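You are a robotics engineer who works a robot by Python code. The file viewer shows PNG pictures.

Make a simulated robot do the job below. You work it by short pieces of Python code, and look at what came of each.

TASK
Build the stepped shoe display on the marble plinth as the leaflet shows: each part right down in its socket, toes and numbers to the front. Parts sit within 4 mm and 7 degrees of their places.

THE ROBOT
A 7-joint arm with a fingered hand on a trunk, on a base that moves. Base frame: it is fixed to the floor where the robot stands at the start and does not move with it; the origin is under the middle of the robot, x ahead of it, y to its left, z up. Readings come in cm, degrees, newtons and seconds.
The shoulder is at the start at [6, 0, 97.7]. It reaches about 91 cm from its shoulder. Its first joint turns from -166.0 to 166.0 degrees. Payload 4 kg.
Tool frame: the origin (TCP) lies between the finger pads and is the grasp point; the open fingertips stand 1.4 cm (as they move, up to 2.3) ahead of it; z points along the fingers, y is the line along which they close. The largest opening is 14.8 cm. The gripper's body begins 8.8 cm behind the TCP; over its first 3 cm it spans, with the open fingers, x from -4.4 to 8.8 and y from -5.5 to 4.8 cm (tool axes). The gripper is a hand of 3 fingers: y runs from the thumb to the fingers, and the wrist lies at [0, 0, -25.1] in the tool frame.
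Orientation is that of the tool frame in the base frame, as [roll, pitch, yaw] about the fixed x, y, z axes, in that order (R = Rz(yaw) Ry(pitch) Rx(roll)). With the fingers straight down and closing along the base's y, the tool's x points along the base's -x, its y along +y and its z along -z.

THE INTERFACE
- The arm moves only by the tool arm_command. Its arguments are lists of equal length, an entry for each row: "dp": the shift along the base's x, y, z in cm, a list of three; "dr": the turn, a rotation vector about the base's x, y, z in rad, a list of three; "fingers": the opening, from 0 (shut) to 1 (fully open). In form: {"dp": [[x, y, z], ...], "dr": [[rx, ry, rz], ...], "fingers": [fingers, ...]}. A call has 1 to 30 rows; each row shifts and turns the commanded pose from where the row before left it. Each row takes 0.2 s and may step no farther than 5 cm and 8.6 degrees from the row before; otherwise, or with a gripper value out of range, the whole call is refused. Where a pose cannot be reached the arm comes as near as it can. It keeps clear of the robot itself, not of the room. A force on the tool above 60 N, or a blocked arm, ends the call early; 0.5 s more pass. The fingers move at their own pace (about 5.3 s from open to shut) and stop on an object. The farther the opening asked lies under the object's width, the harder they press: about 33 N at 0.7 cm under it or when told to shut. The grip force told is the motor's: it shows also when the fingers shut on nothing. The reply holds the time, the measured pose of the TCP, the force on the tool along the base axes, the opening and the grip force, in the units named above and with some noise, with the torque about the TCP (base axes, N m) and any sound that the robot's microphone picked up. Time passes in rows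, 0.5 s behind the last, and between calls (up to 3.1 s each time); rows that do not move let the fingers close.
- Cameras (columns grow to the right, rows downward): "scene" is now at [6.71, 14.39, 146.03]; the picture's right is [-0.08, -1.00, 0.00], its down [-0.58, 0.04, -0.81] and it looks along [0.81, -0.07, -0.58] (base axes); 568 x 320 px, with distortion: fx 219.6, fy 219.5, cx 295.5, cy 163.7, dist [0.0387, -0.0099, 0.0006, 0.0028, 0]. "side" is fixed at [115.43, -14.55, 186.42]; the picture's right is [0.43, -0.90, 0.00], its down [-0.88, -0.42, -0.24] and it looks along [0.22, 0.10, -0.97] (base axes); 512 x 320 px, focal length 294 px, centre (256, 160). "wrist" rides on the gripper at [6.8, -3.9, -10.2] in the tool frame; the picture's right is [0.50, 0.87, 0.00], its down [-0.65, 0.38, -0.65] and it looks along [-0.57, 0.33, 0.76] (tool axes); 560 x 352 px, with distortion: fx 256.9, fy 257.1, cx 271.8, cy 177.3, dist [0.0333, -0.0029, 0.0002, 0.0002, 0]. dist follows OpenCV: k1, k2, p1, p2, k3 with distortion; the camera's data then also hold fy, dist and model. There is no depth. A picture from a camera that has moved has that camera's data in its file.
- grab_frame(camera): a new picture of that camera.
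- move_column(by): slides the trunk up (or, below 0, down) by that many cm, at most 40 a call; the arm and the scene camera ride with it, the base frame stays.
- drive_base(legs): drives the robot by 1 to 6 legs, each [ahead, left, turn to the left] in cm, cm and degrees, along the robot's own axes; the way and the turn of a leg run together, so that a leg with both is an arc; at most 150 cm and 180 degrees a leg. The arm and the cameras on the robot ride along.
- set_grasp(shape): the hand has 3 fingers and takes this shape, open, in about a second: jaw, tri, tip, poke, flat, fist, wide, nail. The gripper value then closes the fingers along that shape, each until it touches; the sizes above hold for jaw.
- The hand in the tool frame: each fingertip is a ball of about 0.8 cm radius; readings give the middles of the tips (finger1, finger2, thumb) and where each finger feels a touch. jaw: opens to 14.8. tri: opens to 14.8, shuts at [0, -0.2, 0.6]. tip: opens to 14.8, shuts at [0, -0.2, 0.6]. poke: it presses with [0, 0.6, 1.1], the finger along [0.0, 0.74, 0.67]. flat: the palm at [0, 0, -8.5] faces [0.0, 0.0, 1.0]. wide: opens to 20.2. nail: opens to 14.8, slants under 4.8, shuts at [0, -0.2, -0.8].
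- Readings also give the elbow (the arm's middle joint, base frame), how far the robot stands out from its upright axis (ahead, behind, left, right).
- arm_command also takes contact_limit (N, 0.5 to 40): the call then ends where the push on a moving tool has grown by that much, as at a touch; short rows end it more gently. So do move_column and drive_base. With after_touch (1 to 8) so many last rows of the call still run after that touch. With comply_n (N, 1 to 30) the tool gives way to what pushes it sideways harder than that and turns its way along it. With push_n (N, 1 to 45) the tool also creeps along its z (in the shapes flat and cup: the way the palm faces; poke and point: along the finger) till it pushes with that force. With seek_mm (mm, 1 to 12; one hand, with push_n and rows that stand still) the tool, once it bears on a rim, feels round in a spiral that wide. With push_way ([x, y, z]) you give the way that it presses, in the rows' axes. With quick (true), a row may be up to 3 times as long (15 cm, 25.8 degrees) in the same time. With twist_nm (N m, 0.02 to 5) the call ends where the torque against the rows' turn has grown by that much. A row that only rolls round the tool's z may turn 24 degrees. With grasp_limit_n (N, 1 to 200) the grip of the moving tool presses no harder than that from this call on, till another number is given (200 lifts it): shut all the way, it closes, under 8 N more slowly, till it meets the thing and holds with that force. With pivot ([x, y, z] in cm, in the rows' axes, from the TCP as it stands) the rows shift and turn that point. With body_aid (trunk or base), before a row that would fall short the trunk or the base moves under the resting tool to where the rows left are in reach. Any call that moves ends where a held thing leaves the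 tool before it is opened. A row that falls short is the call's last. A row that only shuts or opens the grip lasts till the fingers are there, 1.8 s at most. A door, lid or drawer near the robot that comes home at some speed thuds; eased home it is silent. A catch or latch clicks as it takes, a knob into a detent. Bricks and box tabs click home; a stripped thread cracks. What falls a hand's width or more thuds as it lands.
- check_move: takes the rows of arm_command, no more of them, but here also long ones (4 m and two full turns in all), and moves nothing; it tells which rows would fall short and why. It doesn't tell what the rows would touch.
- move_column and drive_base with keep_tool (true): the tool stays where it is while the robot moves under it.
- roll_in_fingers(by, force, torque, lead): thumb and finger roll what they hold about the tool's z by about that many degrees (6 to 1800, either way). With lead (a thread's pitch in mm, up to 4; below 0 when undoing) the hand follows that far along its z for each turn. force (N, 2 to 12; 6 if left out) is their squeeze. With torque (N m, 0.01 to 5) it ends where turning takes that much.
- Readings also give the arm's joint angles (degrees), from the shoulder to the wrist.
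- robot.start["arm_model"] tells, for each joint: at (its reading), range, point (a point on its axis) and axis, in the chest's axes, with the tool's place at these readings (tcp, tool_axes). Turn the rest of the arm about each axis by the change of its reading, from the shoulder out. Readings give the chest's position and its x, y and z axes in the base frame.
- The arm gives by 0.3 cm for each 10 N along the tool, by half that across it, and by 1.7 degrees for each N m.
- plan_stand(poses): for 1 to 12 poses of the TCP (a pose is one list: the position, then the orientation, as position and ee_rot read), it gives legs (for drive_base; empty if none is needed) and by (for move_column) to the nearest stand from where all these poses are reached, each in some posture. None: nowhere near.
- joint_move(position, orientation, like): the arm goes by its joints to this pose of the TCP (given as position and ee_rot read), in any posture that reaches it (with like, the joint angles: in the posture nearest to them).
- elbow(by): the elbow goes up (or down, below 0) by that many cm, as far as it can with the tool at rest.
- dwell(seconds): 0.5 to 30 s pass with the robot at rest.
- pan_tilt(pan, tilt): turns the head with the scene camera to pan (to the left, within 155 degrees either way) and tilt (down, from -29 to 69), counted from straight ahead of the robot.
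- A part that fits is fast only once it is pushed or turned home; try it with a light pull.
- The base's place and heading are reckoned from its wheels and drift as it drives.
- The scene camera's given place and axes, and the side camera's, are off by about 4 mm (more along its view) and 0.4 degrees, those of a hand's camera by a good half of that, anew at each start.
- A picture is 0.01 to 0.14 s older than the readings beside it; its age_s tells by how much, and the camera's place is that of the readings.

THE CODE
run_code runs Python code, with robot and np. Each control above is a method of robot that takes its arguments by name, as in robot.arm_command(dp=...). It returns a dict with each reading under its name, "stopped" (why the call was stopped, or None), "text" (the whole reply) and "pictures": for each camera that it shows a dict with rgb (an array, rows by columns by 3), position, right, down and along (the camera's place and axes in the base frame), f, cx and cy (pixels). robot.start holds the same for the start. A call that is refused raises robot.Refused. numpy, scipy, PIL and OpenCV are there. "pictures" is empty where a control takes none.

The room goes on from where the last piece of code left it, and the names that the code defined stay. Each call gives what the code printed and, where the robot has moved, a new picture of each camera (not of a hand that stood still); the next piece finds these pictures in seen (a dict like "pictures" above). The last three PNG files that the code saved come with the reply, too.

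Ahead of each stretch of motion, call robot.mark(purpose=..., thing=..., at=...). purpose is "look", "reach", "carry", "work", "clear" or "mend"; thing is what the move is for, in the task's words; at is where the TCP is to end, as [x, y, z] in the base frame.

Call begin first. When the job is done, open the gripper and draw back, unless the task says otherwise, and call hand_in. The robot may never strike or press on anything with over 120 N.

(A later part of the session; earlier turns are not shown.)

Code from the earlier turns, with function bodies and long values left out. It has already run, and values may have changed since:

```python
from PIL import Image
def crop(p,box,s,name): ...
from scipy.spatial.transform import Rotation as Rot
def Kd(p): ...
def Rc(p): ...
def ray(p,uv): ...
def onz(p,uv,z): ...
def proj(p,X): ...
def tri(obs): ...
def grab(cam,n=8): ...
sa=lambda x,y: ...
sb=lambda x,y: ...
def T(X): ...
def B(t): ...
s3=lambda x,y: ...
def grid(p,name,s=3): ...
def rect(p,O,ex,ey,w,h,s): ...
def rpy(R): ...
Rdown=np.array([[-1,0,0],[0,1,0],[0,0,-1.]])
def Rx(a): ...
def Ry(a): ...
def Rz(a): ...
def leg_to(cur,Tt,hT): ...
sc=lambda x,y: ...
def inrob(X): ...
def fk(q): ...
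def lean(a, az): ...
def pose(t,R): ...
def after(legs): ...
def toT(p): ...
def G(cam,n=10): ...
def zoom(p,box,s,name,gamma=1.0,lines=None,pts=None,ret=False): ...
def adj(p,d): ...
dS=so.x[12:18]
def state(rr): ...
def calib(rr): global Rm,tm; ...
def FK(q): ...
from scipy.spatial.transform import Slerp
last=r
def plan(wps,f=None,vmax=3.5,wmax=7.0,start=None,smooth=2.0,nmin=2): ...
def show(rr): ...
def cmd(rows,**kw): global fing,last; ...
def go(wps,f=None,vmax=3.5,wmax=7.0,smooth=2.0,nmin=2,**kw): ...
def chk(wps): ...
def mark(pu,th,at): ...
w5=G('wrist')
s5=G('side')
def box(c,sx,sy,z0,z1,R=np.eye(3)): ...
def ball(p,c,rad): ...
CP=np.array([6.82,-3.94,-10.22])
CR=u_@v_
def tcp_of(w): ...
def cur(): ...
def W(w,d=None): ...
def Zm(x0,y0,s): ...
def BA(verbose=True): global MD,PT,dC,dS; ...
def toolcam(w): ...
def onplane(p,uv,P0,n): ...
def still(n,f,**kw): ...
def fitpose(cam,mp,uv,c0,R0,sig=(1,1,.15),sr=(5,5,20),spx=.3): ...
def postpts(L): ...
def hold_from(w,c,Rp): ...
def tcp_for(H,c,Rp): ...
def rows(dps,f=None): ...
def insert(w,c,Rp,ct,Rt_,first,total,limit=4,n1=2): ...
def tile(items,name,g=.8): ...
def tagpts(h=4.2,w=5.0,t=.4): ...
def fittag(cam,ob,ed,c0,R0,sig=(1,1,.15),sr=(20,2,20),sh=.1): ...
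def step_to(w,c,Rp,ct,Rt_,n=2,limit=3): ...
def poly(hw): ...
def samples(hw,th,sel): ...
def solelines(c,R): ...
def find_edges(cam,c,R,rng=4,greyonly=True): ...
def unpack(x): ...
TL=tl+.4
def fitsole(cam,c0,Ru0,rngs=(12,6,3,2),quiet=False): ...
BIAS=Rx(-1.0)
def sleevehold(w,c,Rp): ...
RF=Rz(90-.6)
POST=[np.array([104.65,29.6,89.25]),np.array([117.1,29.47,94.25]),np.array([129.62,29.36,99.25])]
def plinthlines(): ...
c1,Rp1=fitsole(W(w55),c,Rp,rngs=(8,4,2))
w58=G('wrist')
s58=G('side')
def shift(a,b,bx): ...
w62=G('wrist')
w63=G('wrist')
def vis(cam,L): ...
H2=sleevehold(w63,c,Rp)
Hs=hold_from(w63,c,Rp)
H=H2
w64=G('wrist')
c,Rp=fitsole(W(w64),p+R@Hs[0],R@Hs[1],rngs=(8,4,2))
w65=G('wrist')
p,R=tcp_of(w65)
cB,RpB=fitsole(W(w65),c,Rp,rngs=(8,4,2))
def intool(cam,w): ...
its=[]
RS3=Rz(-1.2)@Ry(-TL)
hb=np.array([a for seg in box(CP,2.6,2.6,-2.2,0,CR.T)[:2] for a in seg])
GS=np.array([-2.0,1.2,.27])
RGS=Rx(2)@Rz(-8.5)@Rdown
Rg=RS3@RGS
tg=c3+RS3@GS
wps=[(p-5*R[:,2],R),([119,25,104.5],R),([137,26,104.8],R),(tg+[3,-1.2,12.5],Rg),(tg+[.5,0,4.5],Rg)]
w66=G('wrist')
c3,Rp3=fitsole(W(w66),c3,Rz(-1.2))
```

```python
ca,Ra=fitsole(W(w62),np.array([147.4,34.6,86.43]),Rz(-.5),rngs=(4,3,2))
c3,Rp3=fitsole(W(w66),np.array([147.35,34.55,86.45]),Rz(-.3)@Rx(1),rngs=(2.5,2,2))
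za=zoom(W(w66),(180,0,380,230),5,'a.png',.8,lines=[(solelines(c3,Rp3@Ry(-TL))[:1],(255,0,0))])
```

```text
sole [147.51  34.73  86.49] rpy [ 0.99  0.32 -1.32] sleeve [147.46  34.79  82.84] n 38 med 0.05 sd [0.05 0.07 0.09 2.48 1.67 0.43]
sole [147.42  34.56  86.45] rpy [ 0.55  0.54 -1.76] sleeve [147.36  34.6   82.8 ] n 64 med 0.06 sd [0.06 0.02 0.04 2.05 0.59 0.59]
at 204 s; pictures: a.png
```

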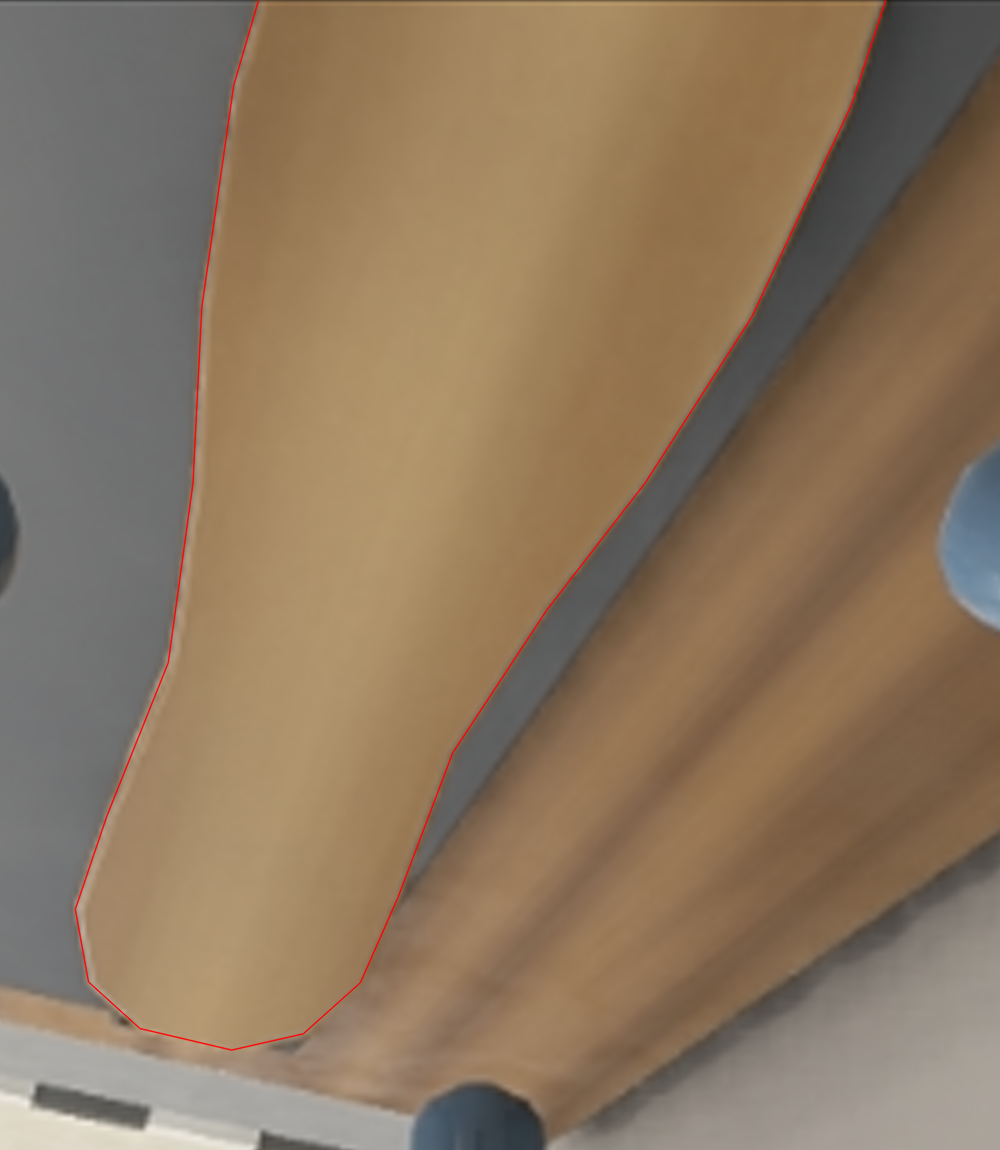

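```python
RS3=Rz(-1.5)@Ry(-TL);Rg=RS3@RGS;tg=c3+RS3@(GS+[0,0,.08])
go([(tg,Rg)],vmax=1.6)
w67=G('wrist');p,R=tcp_of(w67);c3,Rp3=fitsole(W(w67),c3,Rz(-1.5)@Rx(1),rngs=(5,3,2))
Rs_=Rp3@BIAS@Ry(-TL)
print('TCP in sole',Rs_.T@(p-c3),'tips',[Rs_.T@(p+R@t-c3) for t in last['fingertips']])
za=zoom(W(w67),(60,0,520,300),2.5,'a.png',.8,lines=[(solelines(c3,Rp3@Ry(-TL))[:1],(255,0,0))])
```

```text
t 205.6 stopped None | TCP [145.5   35.84  86.2 ] z [ 31.19   3.19 -94.96] x [-93.78  17.04 -30.24] | F [0.53 1.25 0.5 ] Tq [-0.03 -0.01  0.02] gap 9.85 grip 0.1
   q [-8.0, 73.3, -12.5, 43.8, -7.0, 62.3, 15.2] elbow [136.38   4.39 121.19] tips [[4.85, 2.83, 0.59], [-4.92, 2.85, 0.68], [-0.04, -5.66, 0.59]] base [127.76, -65.2, 74.8] chest [127.58, -65.04, 114.78]
   >> joints allow a turn about the tool's z of: [170.0, -200.0]
sole [147.4   34.57  86.41] rpy [ 1.13  0.01 -1.51] sleeve [147.38  34.64  82.76] n 66 med 0.09 sd [0.02 0.01 0.02 0.63 0.17 0.19]
TCP in sole [-2.05  1.23  0.29] tips [array([-6.43,  4.76, -0.17]), array([ 3.24,  3.36, -0.31]), array([-2.83, -4.35, -0.5 ])]
at 206 s; pictures: scene, wrist, side, a.png
```

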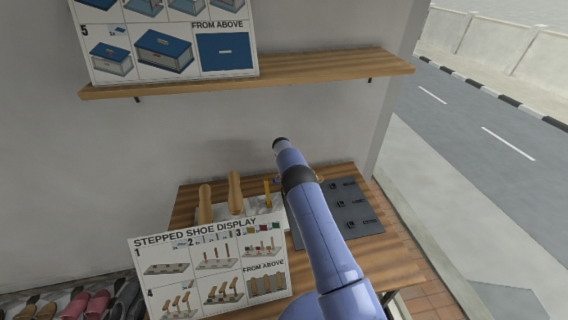

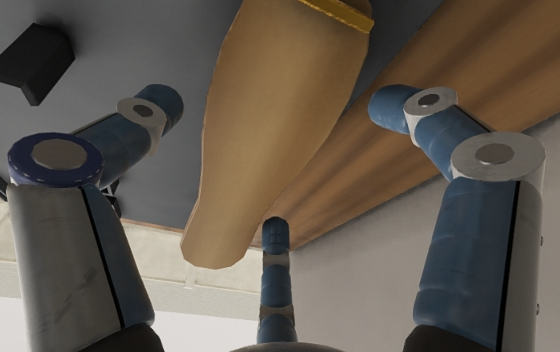

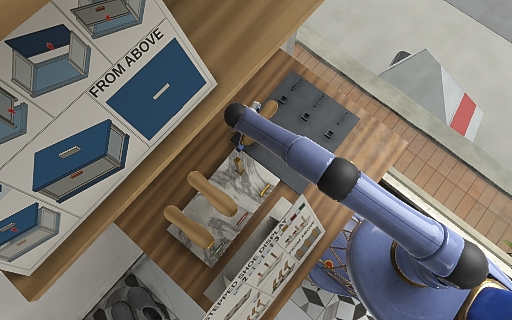

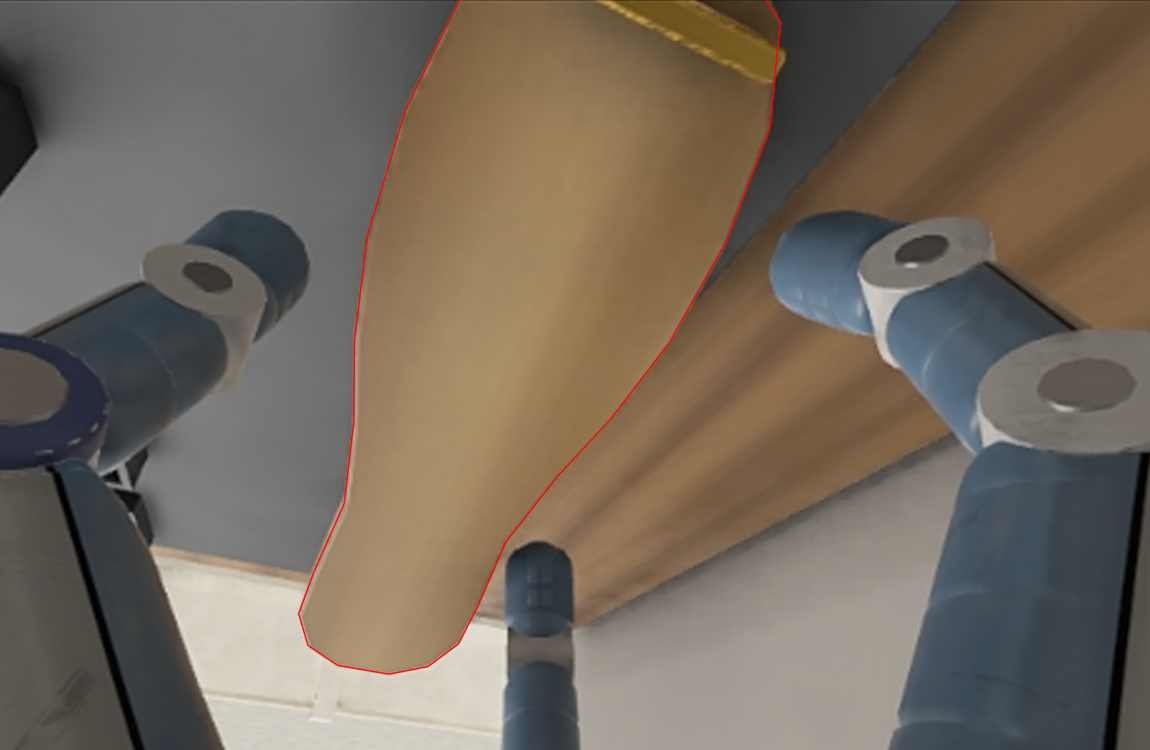

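```python
rr=still(1,0.0,grasp_limit_n=7.5)
w68=G('wrist');p,R=tcp_of(w68);c,Rp=fitsole(W(w68),c3+[0,-.2,0],Rp3@Rx(3),rngs=(8,4,3,2))
Rs_=Rp@BIAS@Ry(-TL)
print('tips',[Rs_.T@(p+R@t-c) for t in last['fingertips']]);print('touch',[Rs_.T@(p+R@t-c) for t in last['touch'] if t])
za=zoom(W(w68),(60,0,520,300),2.5,'a.png',.8,lines=[(solelines(c,Rp@Ry(-TL))[:1],(255,0,0))])
```

```text
t 211.1 stopped None | TCP [145.53  35.92  86.2 ] z [ 31.19   3.19 -94.96] x [-93.78  17.04 -30.24] | F [2.68 1.75 2.2 ] Tq [-0.05 -0.    0.05] gap 6.07 grip 7.9
   q [-8.0, 73.2, -12.5, 43.9, -7.0, 62.2, 15.1] elbow [136.36   4.59 121.14] tips [[3.3, 1.93, 0.56], [-0.9, 1.12, 0.67], [0.02, -5.25, 0.61]] base [127.76, -65.2, 74.8] chest [127.61, -65.02, 114.78]
   >> mean force: [1.46, 1.61, 0.76]
   >> touch: [-, [-0.89, 0.58, 0.73], [0.16, -4.68, 0.58]]
   >> joints allow a turn about the tool's z of: [170.0, -200.0]
sole [146.6   33.86  86.3 ] rpy [ 2.26 -8.27 -0.3 ] sleeve [147.1   34.01  82.69] n 73 med 0.18 sd [0.04 0.01 0.02 0.6  0.15 0.25]
tips [array([-4.15,  4.39,  0.08]), array([-0.2 ,  2.92, -0.63]), array([-2.11, -3.22, -0.36])]
touch [array([-0.3 ,  2.39, -0.68]), array([-2.15, -2.64, -0.31])]
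at 211 s; pictures: scene, wrist, side, a.png
```

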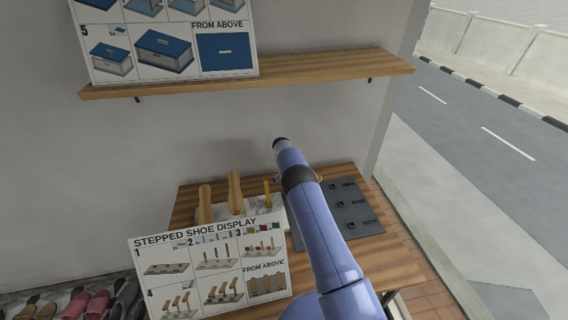

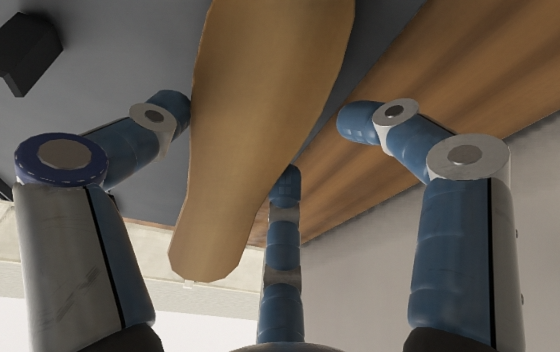

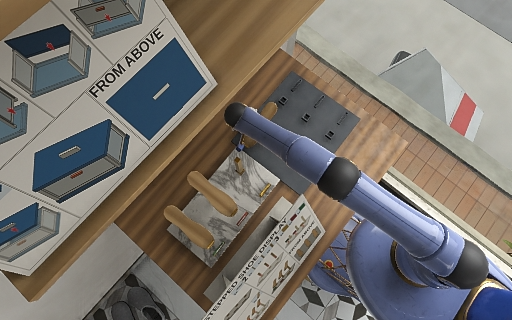

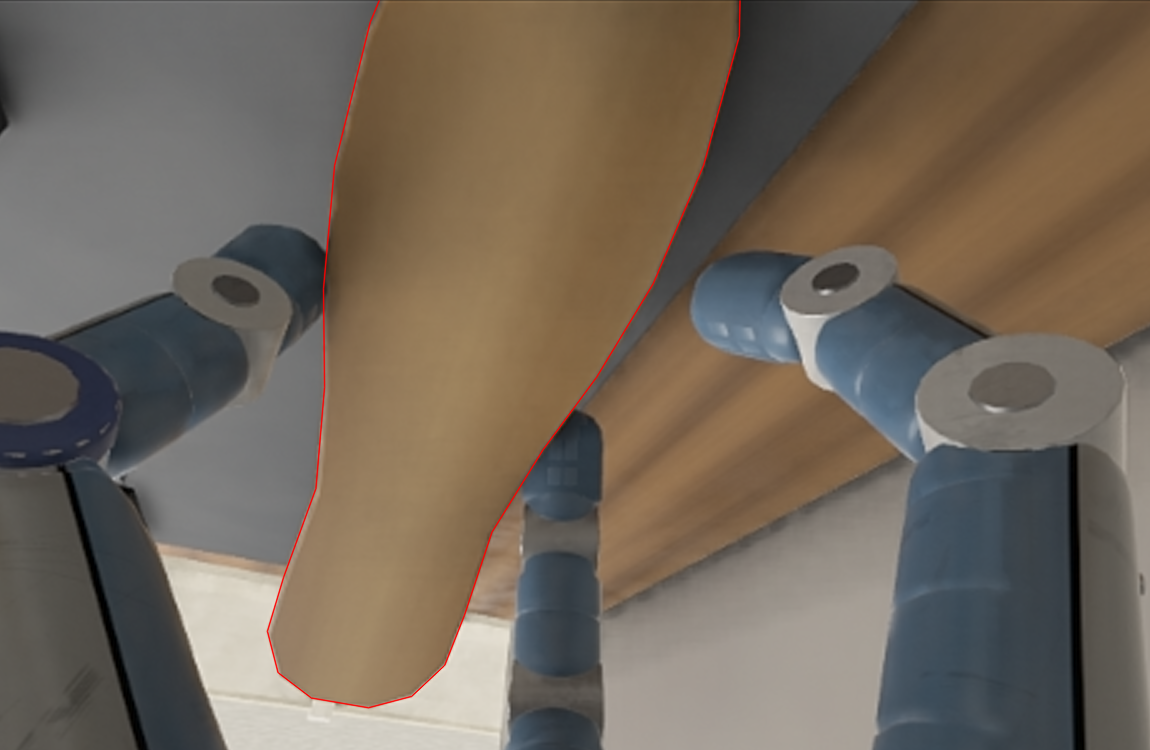

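```python
mark("mend","third shoe sole",[146.1,36.1,86.2])
cmd(rows([[.3,.1,.03],[.35,.1,.03],[0,0,0],[0,0,0]]))
w69=G('wrist');p,R=tcp_of(w69);c,Rp=fitsole(W(w69),c+[.5,.1,0],Rp@Ry(4),rngs=(10,5,3,2))
Rs_=Rp@BIAS@Ry(-TL)
print('tips',[Rs_.T@(p+R@t-c) for t in last['fingertips']]);print('touch',[Rs_.T@(p+R@t-c) for t in last['touch'] if t])
za=zoom(W(w69),(60,0,520,300),2.5,'a.png',.8,lines=[(solelines(c,Rp@Ry(-TL))[:1],(255,0,0))])
```

```text
t 212.2 stopped None | TCP [146.16  36.02  86.24] z [ 31.17   3.02 -94.97] x [-93.78  17.04 -30.24] | F [ 0.59 -2.12 -0.4 ] Tq [-0.06  0.02  0.01] gap 5.54 grip 7.5
   q [-7.2, 73.9, -12.4, 42.3, -6.9, 63.0, 14.4] elbow [136.98   4.7  120.49] tips [[2.45, 1.42, 0.3], [-0.42, 0.92, 0.59], [-0.06, -5.04, 0.61]] base [127.76, -65.2, 74.8] chest [127.59, -65.04, 114.78]
   >> mean force: [0.21, -1.18, 0.28]
   >> touch: [-, [-0.43, 0.4, 0.6], [0.18, -4.58, 0.56]]
   >> joints allow a turn about the tool's z of: [170.0, -200.0]
sole [146.55  34.07  86.56] rpy [ 3.7  -8.17 -0.58] sleeve [147.04  34.3   82.95] n 66 med 0.15 sd [0.04 0.01 0.02 0.57 0.17 0.26]
tips [array([-2.85,  3.83, -0.15]), array([-0.16,  2.89, -0.82]), array([-1.41, -2.94, -0.57])]
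touch [array([-0.23,  2.38, -0.81]), array([-1.57, -2.45, -0.51])]
at 212 s; pictures: scene, wrist, side, a.png
```

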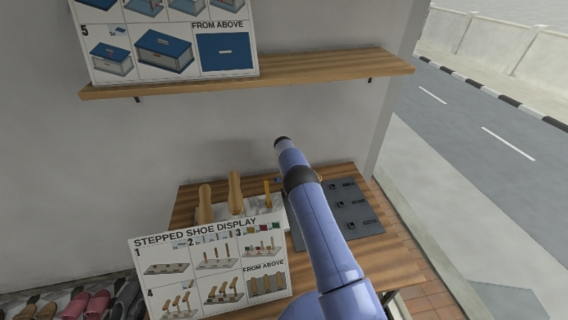

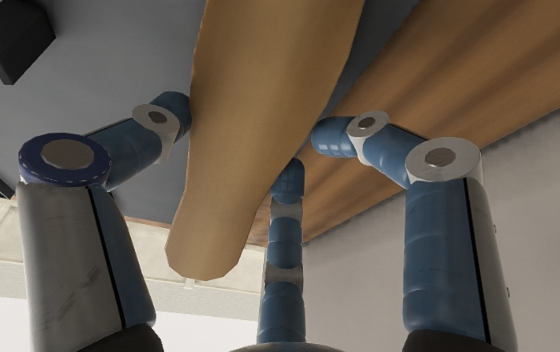

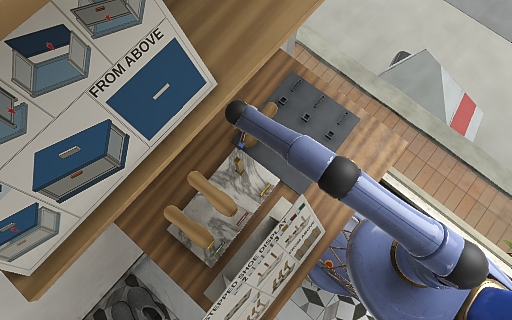

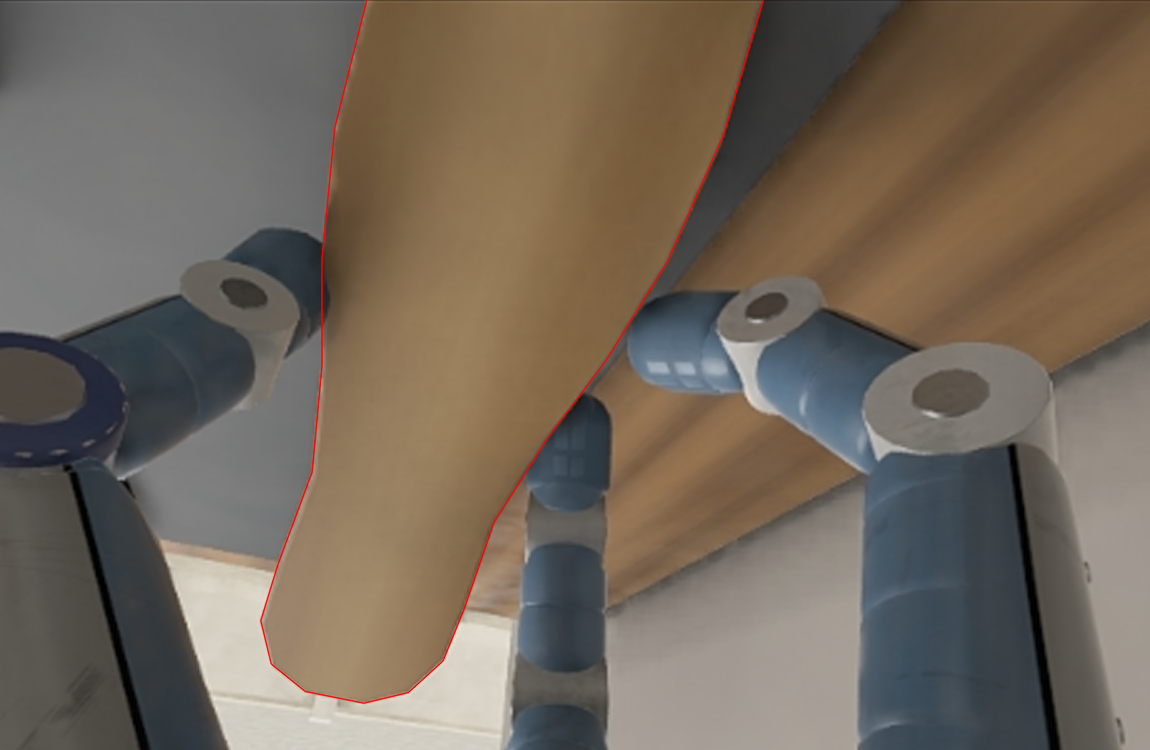

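```python
mark("reach","third shoe sole",[146.1,35.9,86.3])
cmd(rows([[0,-.08,.03]]+[[0,0,0]]*5),grasp_limit_n=13)
w70=G('wrist');p,R=tcp_of(w70);c,Rp=fitsole(W(w70),c,Rp,rngs=(10,5,3,2))
Rs_=Rp@BIAS@Ry(-TL)
print('tips',[Rs_.T@(p+R@t-c) for t in last['fingertips']]);print('touch',[Rs_.T@(p+R@t-c) for t in last['touch'] if t])
za=zoom(W(w70),(60,0,520,300),2.5,'a.png',.8,lines=[(solelines(c,Rp@Ry(-TL))[:1],(255,0,0))])
```

```text
t 213.5 stopped None | TCP [146.12  36.05  86.29] z [ 31.19   3.19 -94.96] x [-93.78  17.04 -30.24] | F [2.48 0.37 0.9 ] Tq [ 0.02 -0.01  0.03] gap 5.33 grip 13.1
   q [-7.3, 73.6, -12.4, 42.9, -7.0, 62.6, 14.5] elbow [137.03   4.79 121.02] tips [[1.87, 1.13, 0.14], [-0.28, 0.92, 0.57], [-0.06, -5.04, 0.61]] base [127.76, -65.2, 74.8] chest [127.61, -65.03, 114.78]
   >> mean force: [1.86, 0.32, 0.11]
   >> touch: [[1.88, 0.46, 0.22], [-0.21, 0.42, 0.62], [0.23, -4.59, 0.6]]
   >> joints allow a turn about the tool's z of: [170.0, -200.0]
sole [146.51  33.93  86.54] rpy [ 4.07 -8.35 -0.35] sleeve [147.01  34.19  82.93] n 68 med 0.15 sd [0.04 0.01 0.02 0.56 0.16 0.28]
tips [array([-2.26,  3.44, -0.09]), array([-0.25,  2.88, -0.81]), array([-1.38, -2.97, -0.57])]
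touch [array([-2.38,  2.77, -0.14]), array([-0.4 ,  2.4 , -0.83]), array([-1.59, -2.48, -0.54])]
at 214 s; pictures: scene, wrist, side, a.png
```

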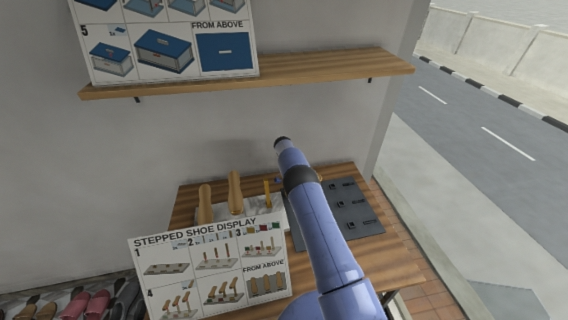

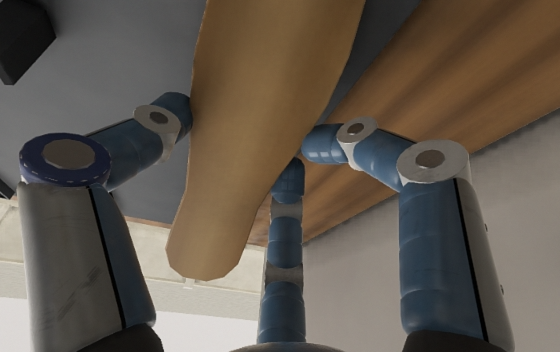

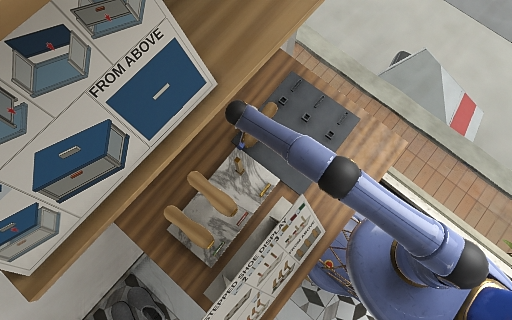

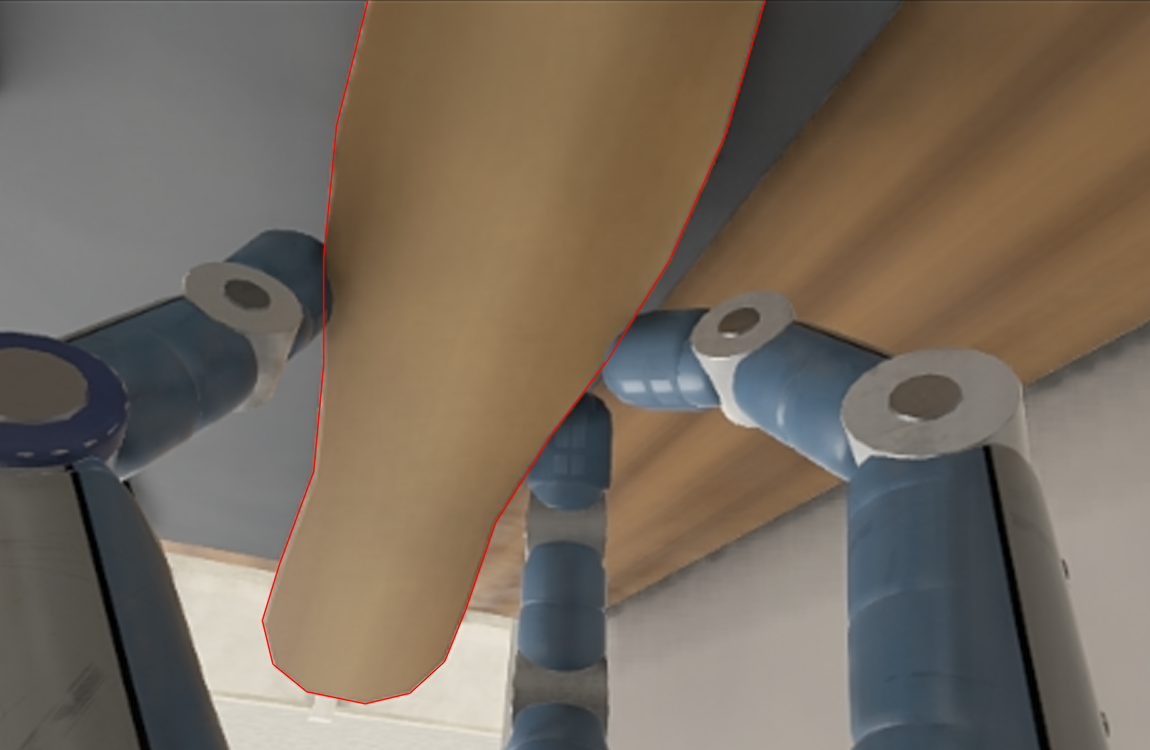

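```python
Hs=hold_from(w70,c,Rp)
piv=c+Rp@BIAS@[0,0,-2.7];Hp=hold_from(w70,piv,Rp@BIAS)
tg,Rt=tcp_for(Hp,piv+[.18,.03,.3],Rz(rpy(Rp)[2])@Rx(1.5))
rv=Rot.from_matrix(Rt@R.T).as_rotvec()
rw=rows([(tg-p)/3]*3+[[.02,0,.4],[0,0,.5],[0,0,.7],[0,0,1.0],[0,0,1.2],[0,-.2,.8]]);rw['dr'][:3]=[[float(a) for a in B(rv/3)]]*3
t_=robot.check_move(**rw)['text'];print(t_);assert 'every row' in t_
mark("carry","third shoe sole",[127.5,28.3,100.3])
cmd(rw)
w71=G('wrist');p,R=tcp_of(w71);c,Rp=fitsole(W(w71),p+R@Hs[0],R@Hs[1],rngs=(10,5,3,2));print(p+R@Hs[0],np.array(rpy(R@Hs[1])))
Rs_=Rp@BIAS@Ry(-TL)
print('tips',[Rs_.T@(p+R@t-c) for t in last['fingertips']])
za=zoom(W(w71),(60,0,520,300),2.5,'a.png',.8,lines=[(solelines(c,Rp@Ry(-TL))[:1],(255,0,0))])
```

```text
every row is in reach
fingertips at the last pose, as now bent (base frame): [[149.7, 3.7, 90.8], [151.7, 2.7, 90.7], [149.1, -2.7, 90.5]]
t 215.7 stopped None | TCP [146.67  36.19  91.22] z [ 17.13   0.17 -98.52] x [-97.07  17.12 -16.85] | F [ 0.22 -0.05 -1.2 ] Tq [0.03 0.01 0.  ] gap 5.38 grip 13.6
   q [-1.7, 70.3, -7.6, 38.5, -2.8, 70.8, 7.9] elbow [139.75   4.19 122.63] tips [[1.91, 1.03, 0.19], [-0.23, 0.8, 0.53], [-0.06, -5.04, 0.61]] base [127.76, -65.2, 74.8] chest [127.6, -65.03, 114.78]
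   >> touch: [[1.98, 0.4, 0.27], [-0.29, 0.22, 0.61], [0.17, -4.75, 0.53]]
   >> joints allow a turn about the tool's z of: [170.0, -190.0]
sole [147.11  33.89  91.45] rpy [ 2.6  -0.39  0.38] sleeve [147.1   34.06  87.81] n 55 med 0.19 sd [0.05 0.01 0.02 0.71 0.22 0.24]
[147.14  33.96  91.47] [ 2.32 -0.03 -0.67]
tips [array([-2.23,  3.44, -0.15]), array([-0.24,  2.83, -0.78]), array([-1.39, -2.89, -0.53])]
at 216 s; pictures: scene, wrist, side, a.png
```

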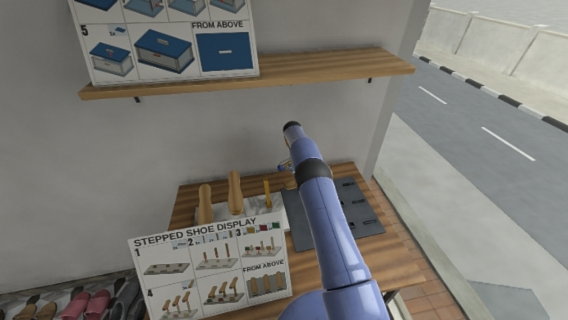

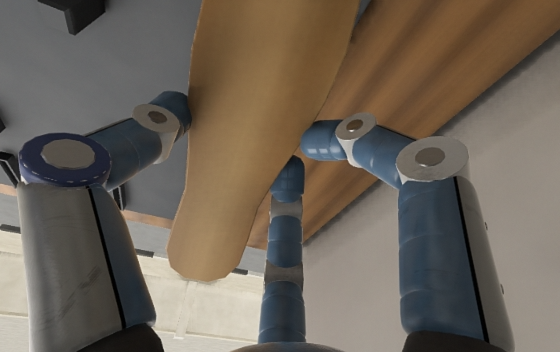

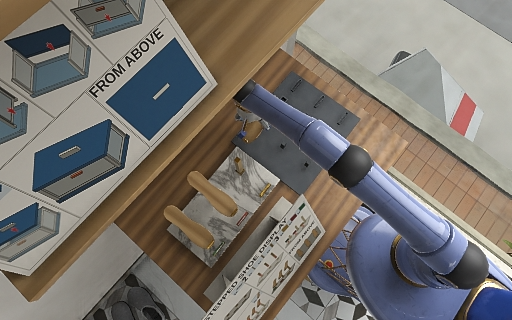

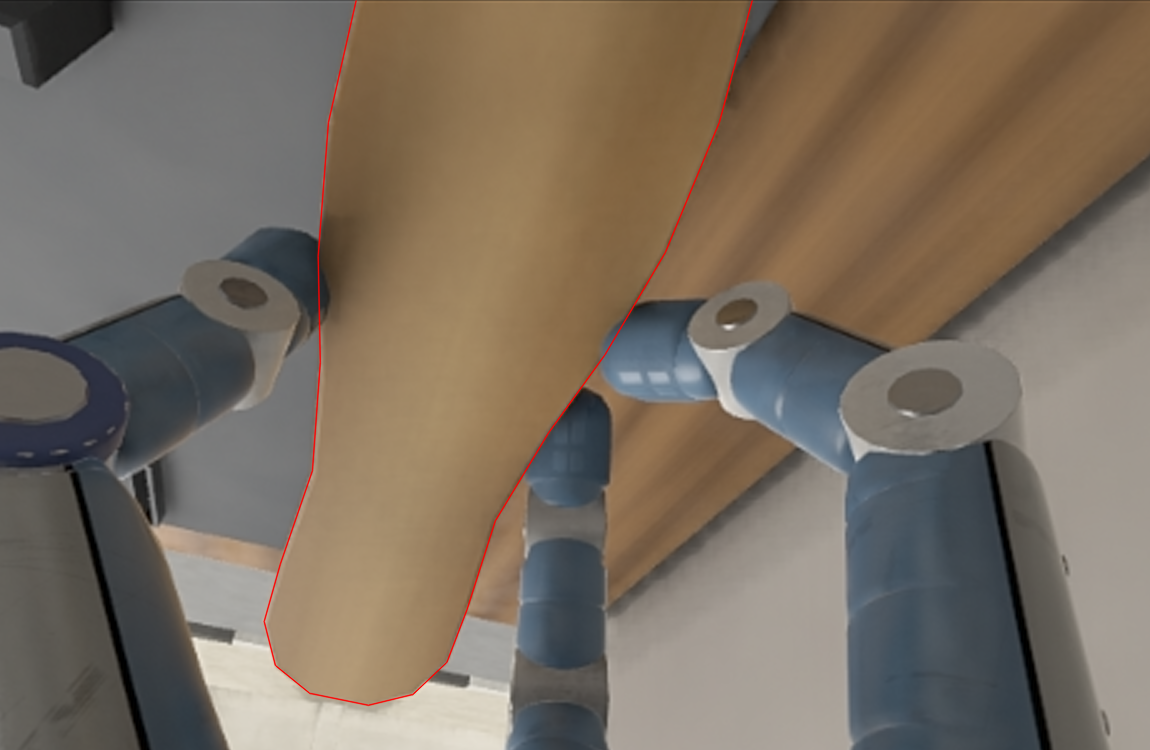

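```python
import inspect
Hs=hold_from(w71,c,Rp); H=sleevehold(w71,c,Rp); tg,Rt=tcp_for(H,POST[2]+np.array([0,0,1.0]),RF)
print(cur()); print(tg); print(Rt); print(Hs,H)
```

```text
(array([146.66,  36.  ,  91.17]), array([[-0.97,  0.17,  0.17],
       [ 0.17,  0.99,  0.  ],
       [-0.17,  0.03, -0.99]]))
[127.51  28.98 103.56]
[[-0.18 -0.98  0.03]
 [-0.97  0.19  0.16]
 [-0.16  0.   -0.99]]
(array([-0.84, -1.99, -0.2 ]), array([[-0.97,  0.17, -0.17],
       [ 0.18,  0.98, -0.02],
       [ 0.16, -0.04, -0.99]])) (array([-0.21, -2.  ,  3.39]), array([[-0.97,  0.17, -0.16],
       [ 0.18,  0.98,  0.  ],
       [ 0.16, -0.03, -0.99]]))
at 216 s; pictures: none, as the robot has not moved
```

```python
p0,R0=cur()
SL=np.vstack([np.array(s) for s in solelines(np.zeros(3),Ry(-TL))])
print(SL.min(0),SL.max(0))
sl=Slerp([0,1],Rot.from_matrix(np.array([R0,Rt])))
Ri=lambda a: sl(a).as_matrix()
wps=[([146.0,31.5,96.5],Ri(.25)),([141.5,28.5,103.5],Ri(.7)),([134,28.8,104.6],Ri(1.0)),(tg+[1.0,0,.7],Rt),(tg,Rt)]
pl=plan(wps,None,2.7,7,None,2.0);print(len(pl['dp']))
pp,RR=p0.copy(),R0.copy()
for d,r in zip(pl['dp'],pl['dr']):
    pp=pp+T(np.array(d));RR=Rot.from_rotvec(T(np.array(r))).as_matrix()@RR
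    cc=pp+RR@Hs[0];Rs_=RR@Hs[1];X=cc+SL@Rs_.T
    slv=pp+RR@H[0]
    Y=np.vstack([X,slv])
    dh=np.hypot(Y[:,0]-POST[2][0],Y[:,1]-POST[2][1]);dz=np.maximum(0,Y[:,2]-POST[2][2])
    wr=pp+RR@np.array([0,0,-25.1]);cm=pp+RR@np.array([6.8,-3.9,-10.2])
    print(pp,'post',round(np.hypot(np.maximum(dh-1.2,0),dz).min(),2),'zmin',X[:,2].min().round(1),'vmin',X[:,1].min().round(1),'wrist',wr,'cam',cm)
print(robot.check_move(**pl)['text'])
```

```text
[-9.27 -2.88 -3.72] [9.05 2.88 2.86]
18
[146.59  35.55  91.7 ] post 7.65 zmin 88.2 vmin 30.5 wrist [142.34  35.37 116.44] cam [137.71  32.52 100.5 ]
[146.46  34.66  92.76] post 7.36 zmin 89.2 vmin 29.2 wrist [142.21  34.18 117.5 ] cam [137.83  30.96 101.56]
[146.26  33.32  94.35] post 7.2 zmin 90.8 vmin 27.3 wrist [142.06  32.4  119.08] cam [138.1   28.67 103.15]
[145.98  32.11  95.88] post 7.38 zmin 92.3 vmin 25.4 wrist [141.88  30.76 120.6 ] cam [138.4   26.56 104.67]
[145.46  31.25  97.22] post 7.56 zmin 93.7 vmin 24.0 wrist [141.52  29.48 121.95] cam [138.57  24.88 106.02]
[144.76  30.68  98.42] post 7.85 zmin 94.9 vmin 22.9 wrist [141.01  28.52 123.15] cam [138.64  23.57 107.23]
[144.02  30.18  99.59] post 8.13 zmin 96.1 vmin 21.9 wrist [140.51  27.64 124.31] cam [138.75  22.43 108.4 ]
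[143.27  29.68 100.75] post 8.46 zmin 97.2 vmin 21.0 wrist [140.05  26.8  125.47] cam [138.93  21.39 109.57]
[142.51  29.19 101.9 ] post 8.77 zmin 98.4 vmin 20.2 wrist [139.61  26.01 126.63] cam [139.14  20.47 110.74]
[141.59  28.78 102.93] post 8.86 zmin 99.5 vmin 19.6 wrist [139.05  25.33 127.66] cam [139.25  19.74 111.78]
[140.21  28.6  103.59] post 8.45 zmin 100.1 vmin 19.4 wrist [138.05  24.93 128.33] cam [138.92  19.37 112.46]
[138.44  28.62 103.94] post 7.46 zmin 100.5 vmin 19.4 wrist [136.69  24.78 128.68] cam [138.22  19.33 112.83]
[136.57  28.7  104.22] post 6.5 zmin 100.8 vmin 19.5 wrist [135.24  24.72 128.96] cam [137.41  19.45 113.12]
[134.6   28.77 104.43] post 5.47 zmin 101.0 vmin 19.8 wrist [133.71  24.72 129.18] cam [136.5   19.7  113.35]
[132.35  28.85 104.45] post 4.1 zmin 101.1 vmin 20.0 wrist [131.63  24.78 129.21] cam [134.64  19.88 113.39]
[129.9   28.92 104.2 ] post 2.02 zmin 100.8 vmin 20.1 wrist [129.17  24.85 128.96] cam [132.19  19.96 113.14]
[128.3   28.96 103.81] post 1.25 zmin 100.4 vmin 20.1 wrist [127.57  24.89 128.57] cam [130.59  19.99 112.75]
[127.51  28.98 103.56] post 1.0 zmin 100.2 vmin 20.1 wrist [126.79  24.91 128.32] cam [129.8   20.01 112.5 ]
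every row is in reach
fingertips at the last pose, as now bent (base frame): [[129.1, -1.9, 103.1], [130.1, 0.0, 103.1], [135.5, -2.5, 103.0]]
at 216 s; pictures: scene, wrist, side
```

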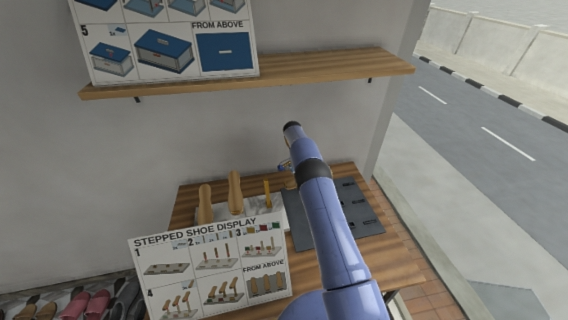

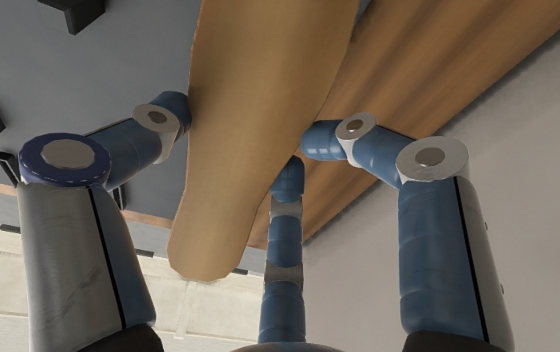

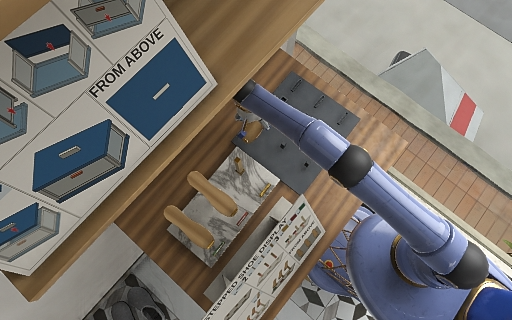

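```python
mark("carry","third shoe sole",tg-np.array([0,0,3.0]))
cmd(pl)
w72=G('wrist');p,R=tcp_of(w72);print(p,rpy(R))
c,Rp=fitsole(W(w72),p+R@Hs[0],R@Hs[1],rngs=(8,4,2))
print('pred',p+R@Hs[0],rpy(R@Hs[1]))
H2=sleevehold(w72,c,Rp);print('sleeve',p+R@H2[0],rpy(R@H2[1]),'old',p+R@H[0])
zoom(W(w72),(0,0,560,352),2.5,'a.png',0.8,[(solelines(c,Rp@Ry(-TL)),(255,0,0)),(vis(W(w72),plinthlines()),(0,255,0))])
```

```text
t 219.7 stopped None | TCP [127.63  28.99 103.55] z [  2.74  15.58 -98.74] x [-18.16 -97.06 -15.82] | F [ 0.15  0.24 -0.4 ] Tq [-0.01  0.03  0.02] gap 5.4 grip 13.0
   q [-5.9, 40.0, 14.8, 75.4, -15.7, 58.0, -57.3] elbow [136.66  -4.51 138.43] tips [[1.99, 0.85, 0.16], [-0.23, 0.8, 0.53], [-0.06, -5.04, 0.61]] base [127.76, -65.2, 74.8] chest [127.59, -65.02, 114.78]
   >> touch: [[2.03, 0.28, 0.18], [-0.12, 0.31, 0.57], [0.18, -4.65, 0.65]]
   >> joints allow a turn about the tool's z of: [270.0, -130.0]
[127.55  28.91 103.53] [np.float64(179.9493592988723), np.float64(9.103780942716119), np.float64(-100.61793319808771)]
sole [129.64  29.34 103.9 ] rpy [-0.21  0.41 89.36] sleeve [129.66  29.28 100.25] n 72 med 0.1 sd [0.01 0.04 0.01 0.17 0.55 0.18]
pred [129.66  29.33 103.86] [np.float64(1.021694422979429), np.float64(0.3826157719099074), np.float64(89.50107784619729)]
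sleeve [129.72  29.28 100.26] [np.float64(-1.2131513811887202), np.float64(0.410470570894783), np.float64(89.36140305837216)] old [129.66  29.27 100.21]
at 220 s; pictures: scene, wrist, side, a.png
```

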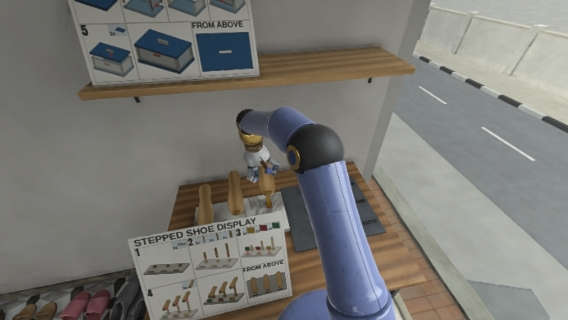

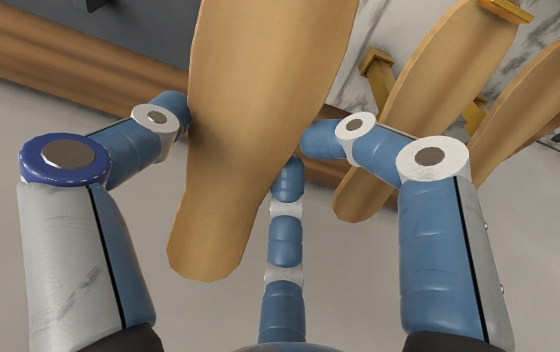

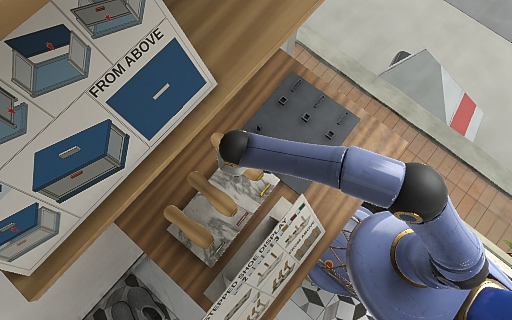

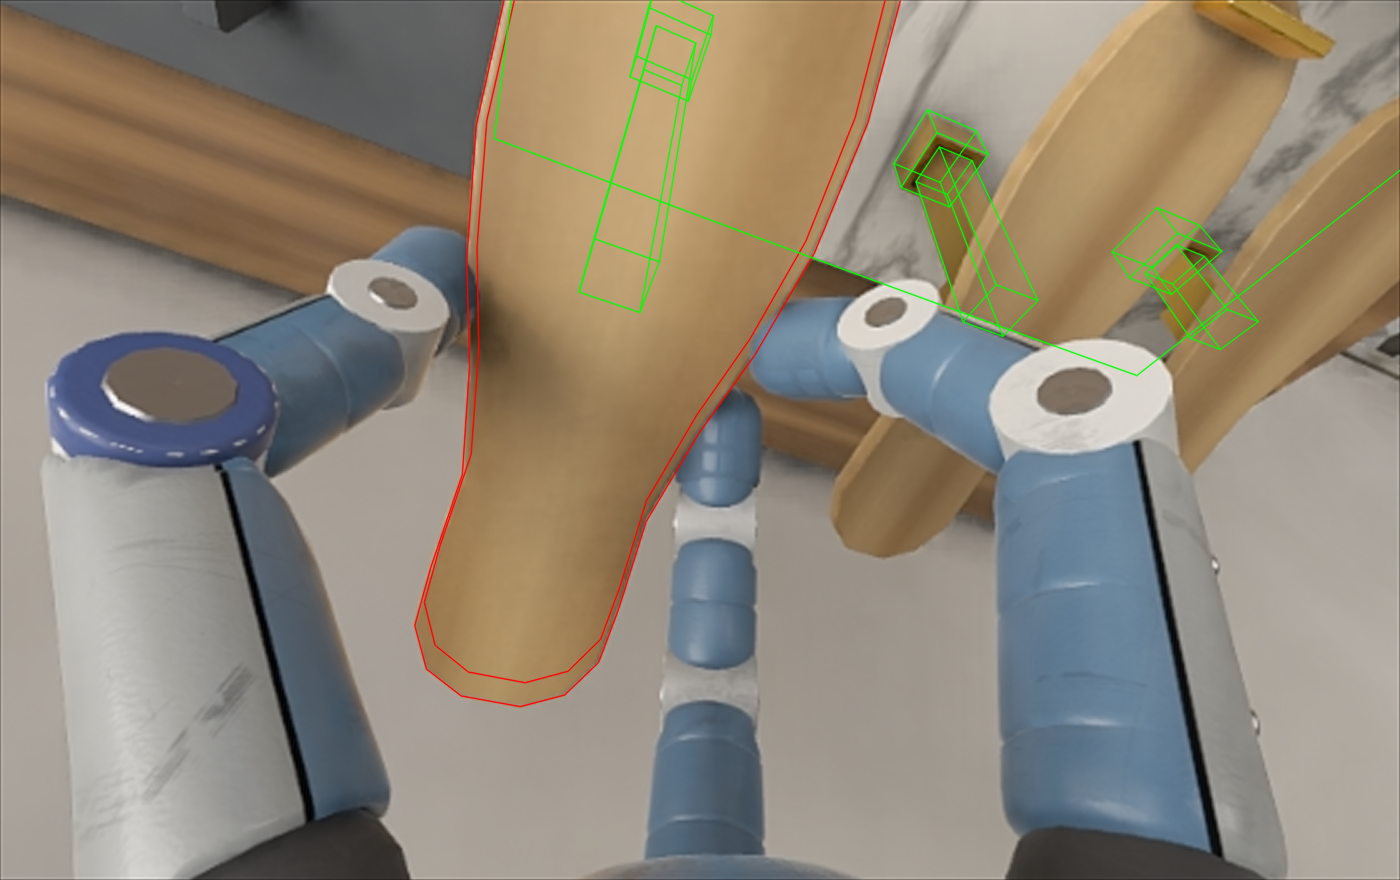

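```python
a=zoom(W(w72),(340,30,420,120),9,'a.png',0.7,None,ret=True)
b=zoom(W(w72),(340,30,420,120),9,'a.png',0.7,[(vis(W(w72),plinthlines()),(0,255,0))],ret=True)
Image.fromarray(np.hstack([a,b])).save('a.png')
zoom(W(w72),(310,0,560,240),4,'b.png',0.8,[(solelines(cB,RpB@Ry(-TL)),(255,0,0)),(solelines(c1,Rp1@Ry(-TL)),(255,0,0))])
print(cB,rpy(RpB),c1,rpy(Rp1))
```

```text
[117.05  29.52  95.9 ] [np.float64(0.215327686725941), np.float64(0.19323216392190243), np.float64(88.2158009242287)] [104.67  29.74  90.88] [np.float64(0.4474031084757456), np.float64(-0.2792339769036842), np.float64(89.3727942909007)]
at 220 s; pictures: a.png, b.png
```

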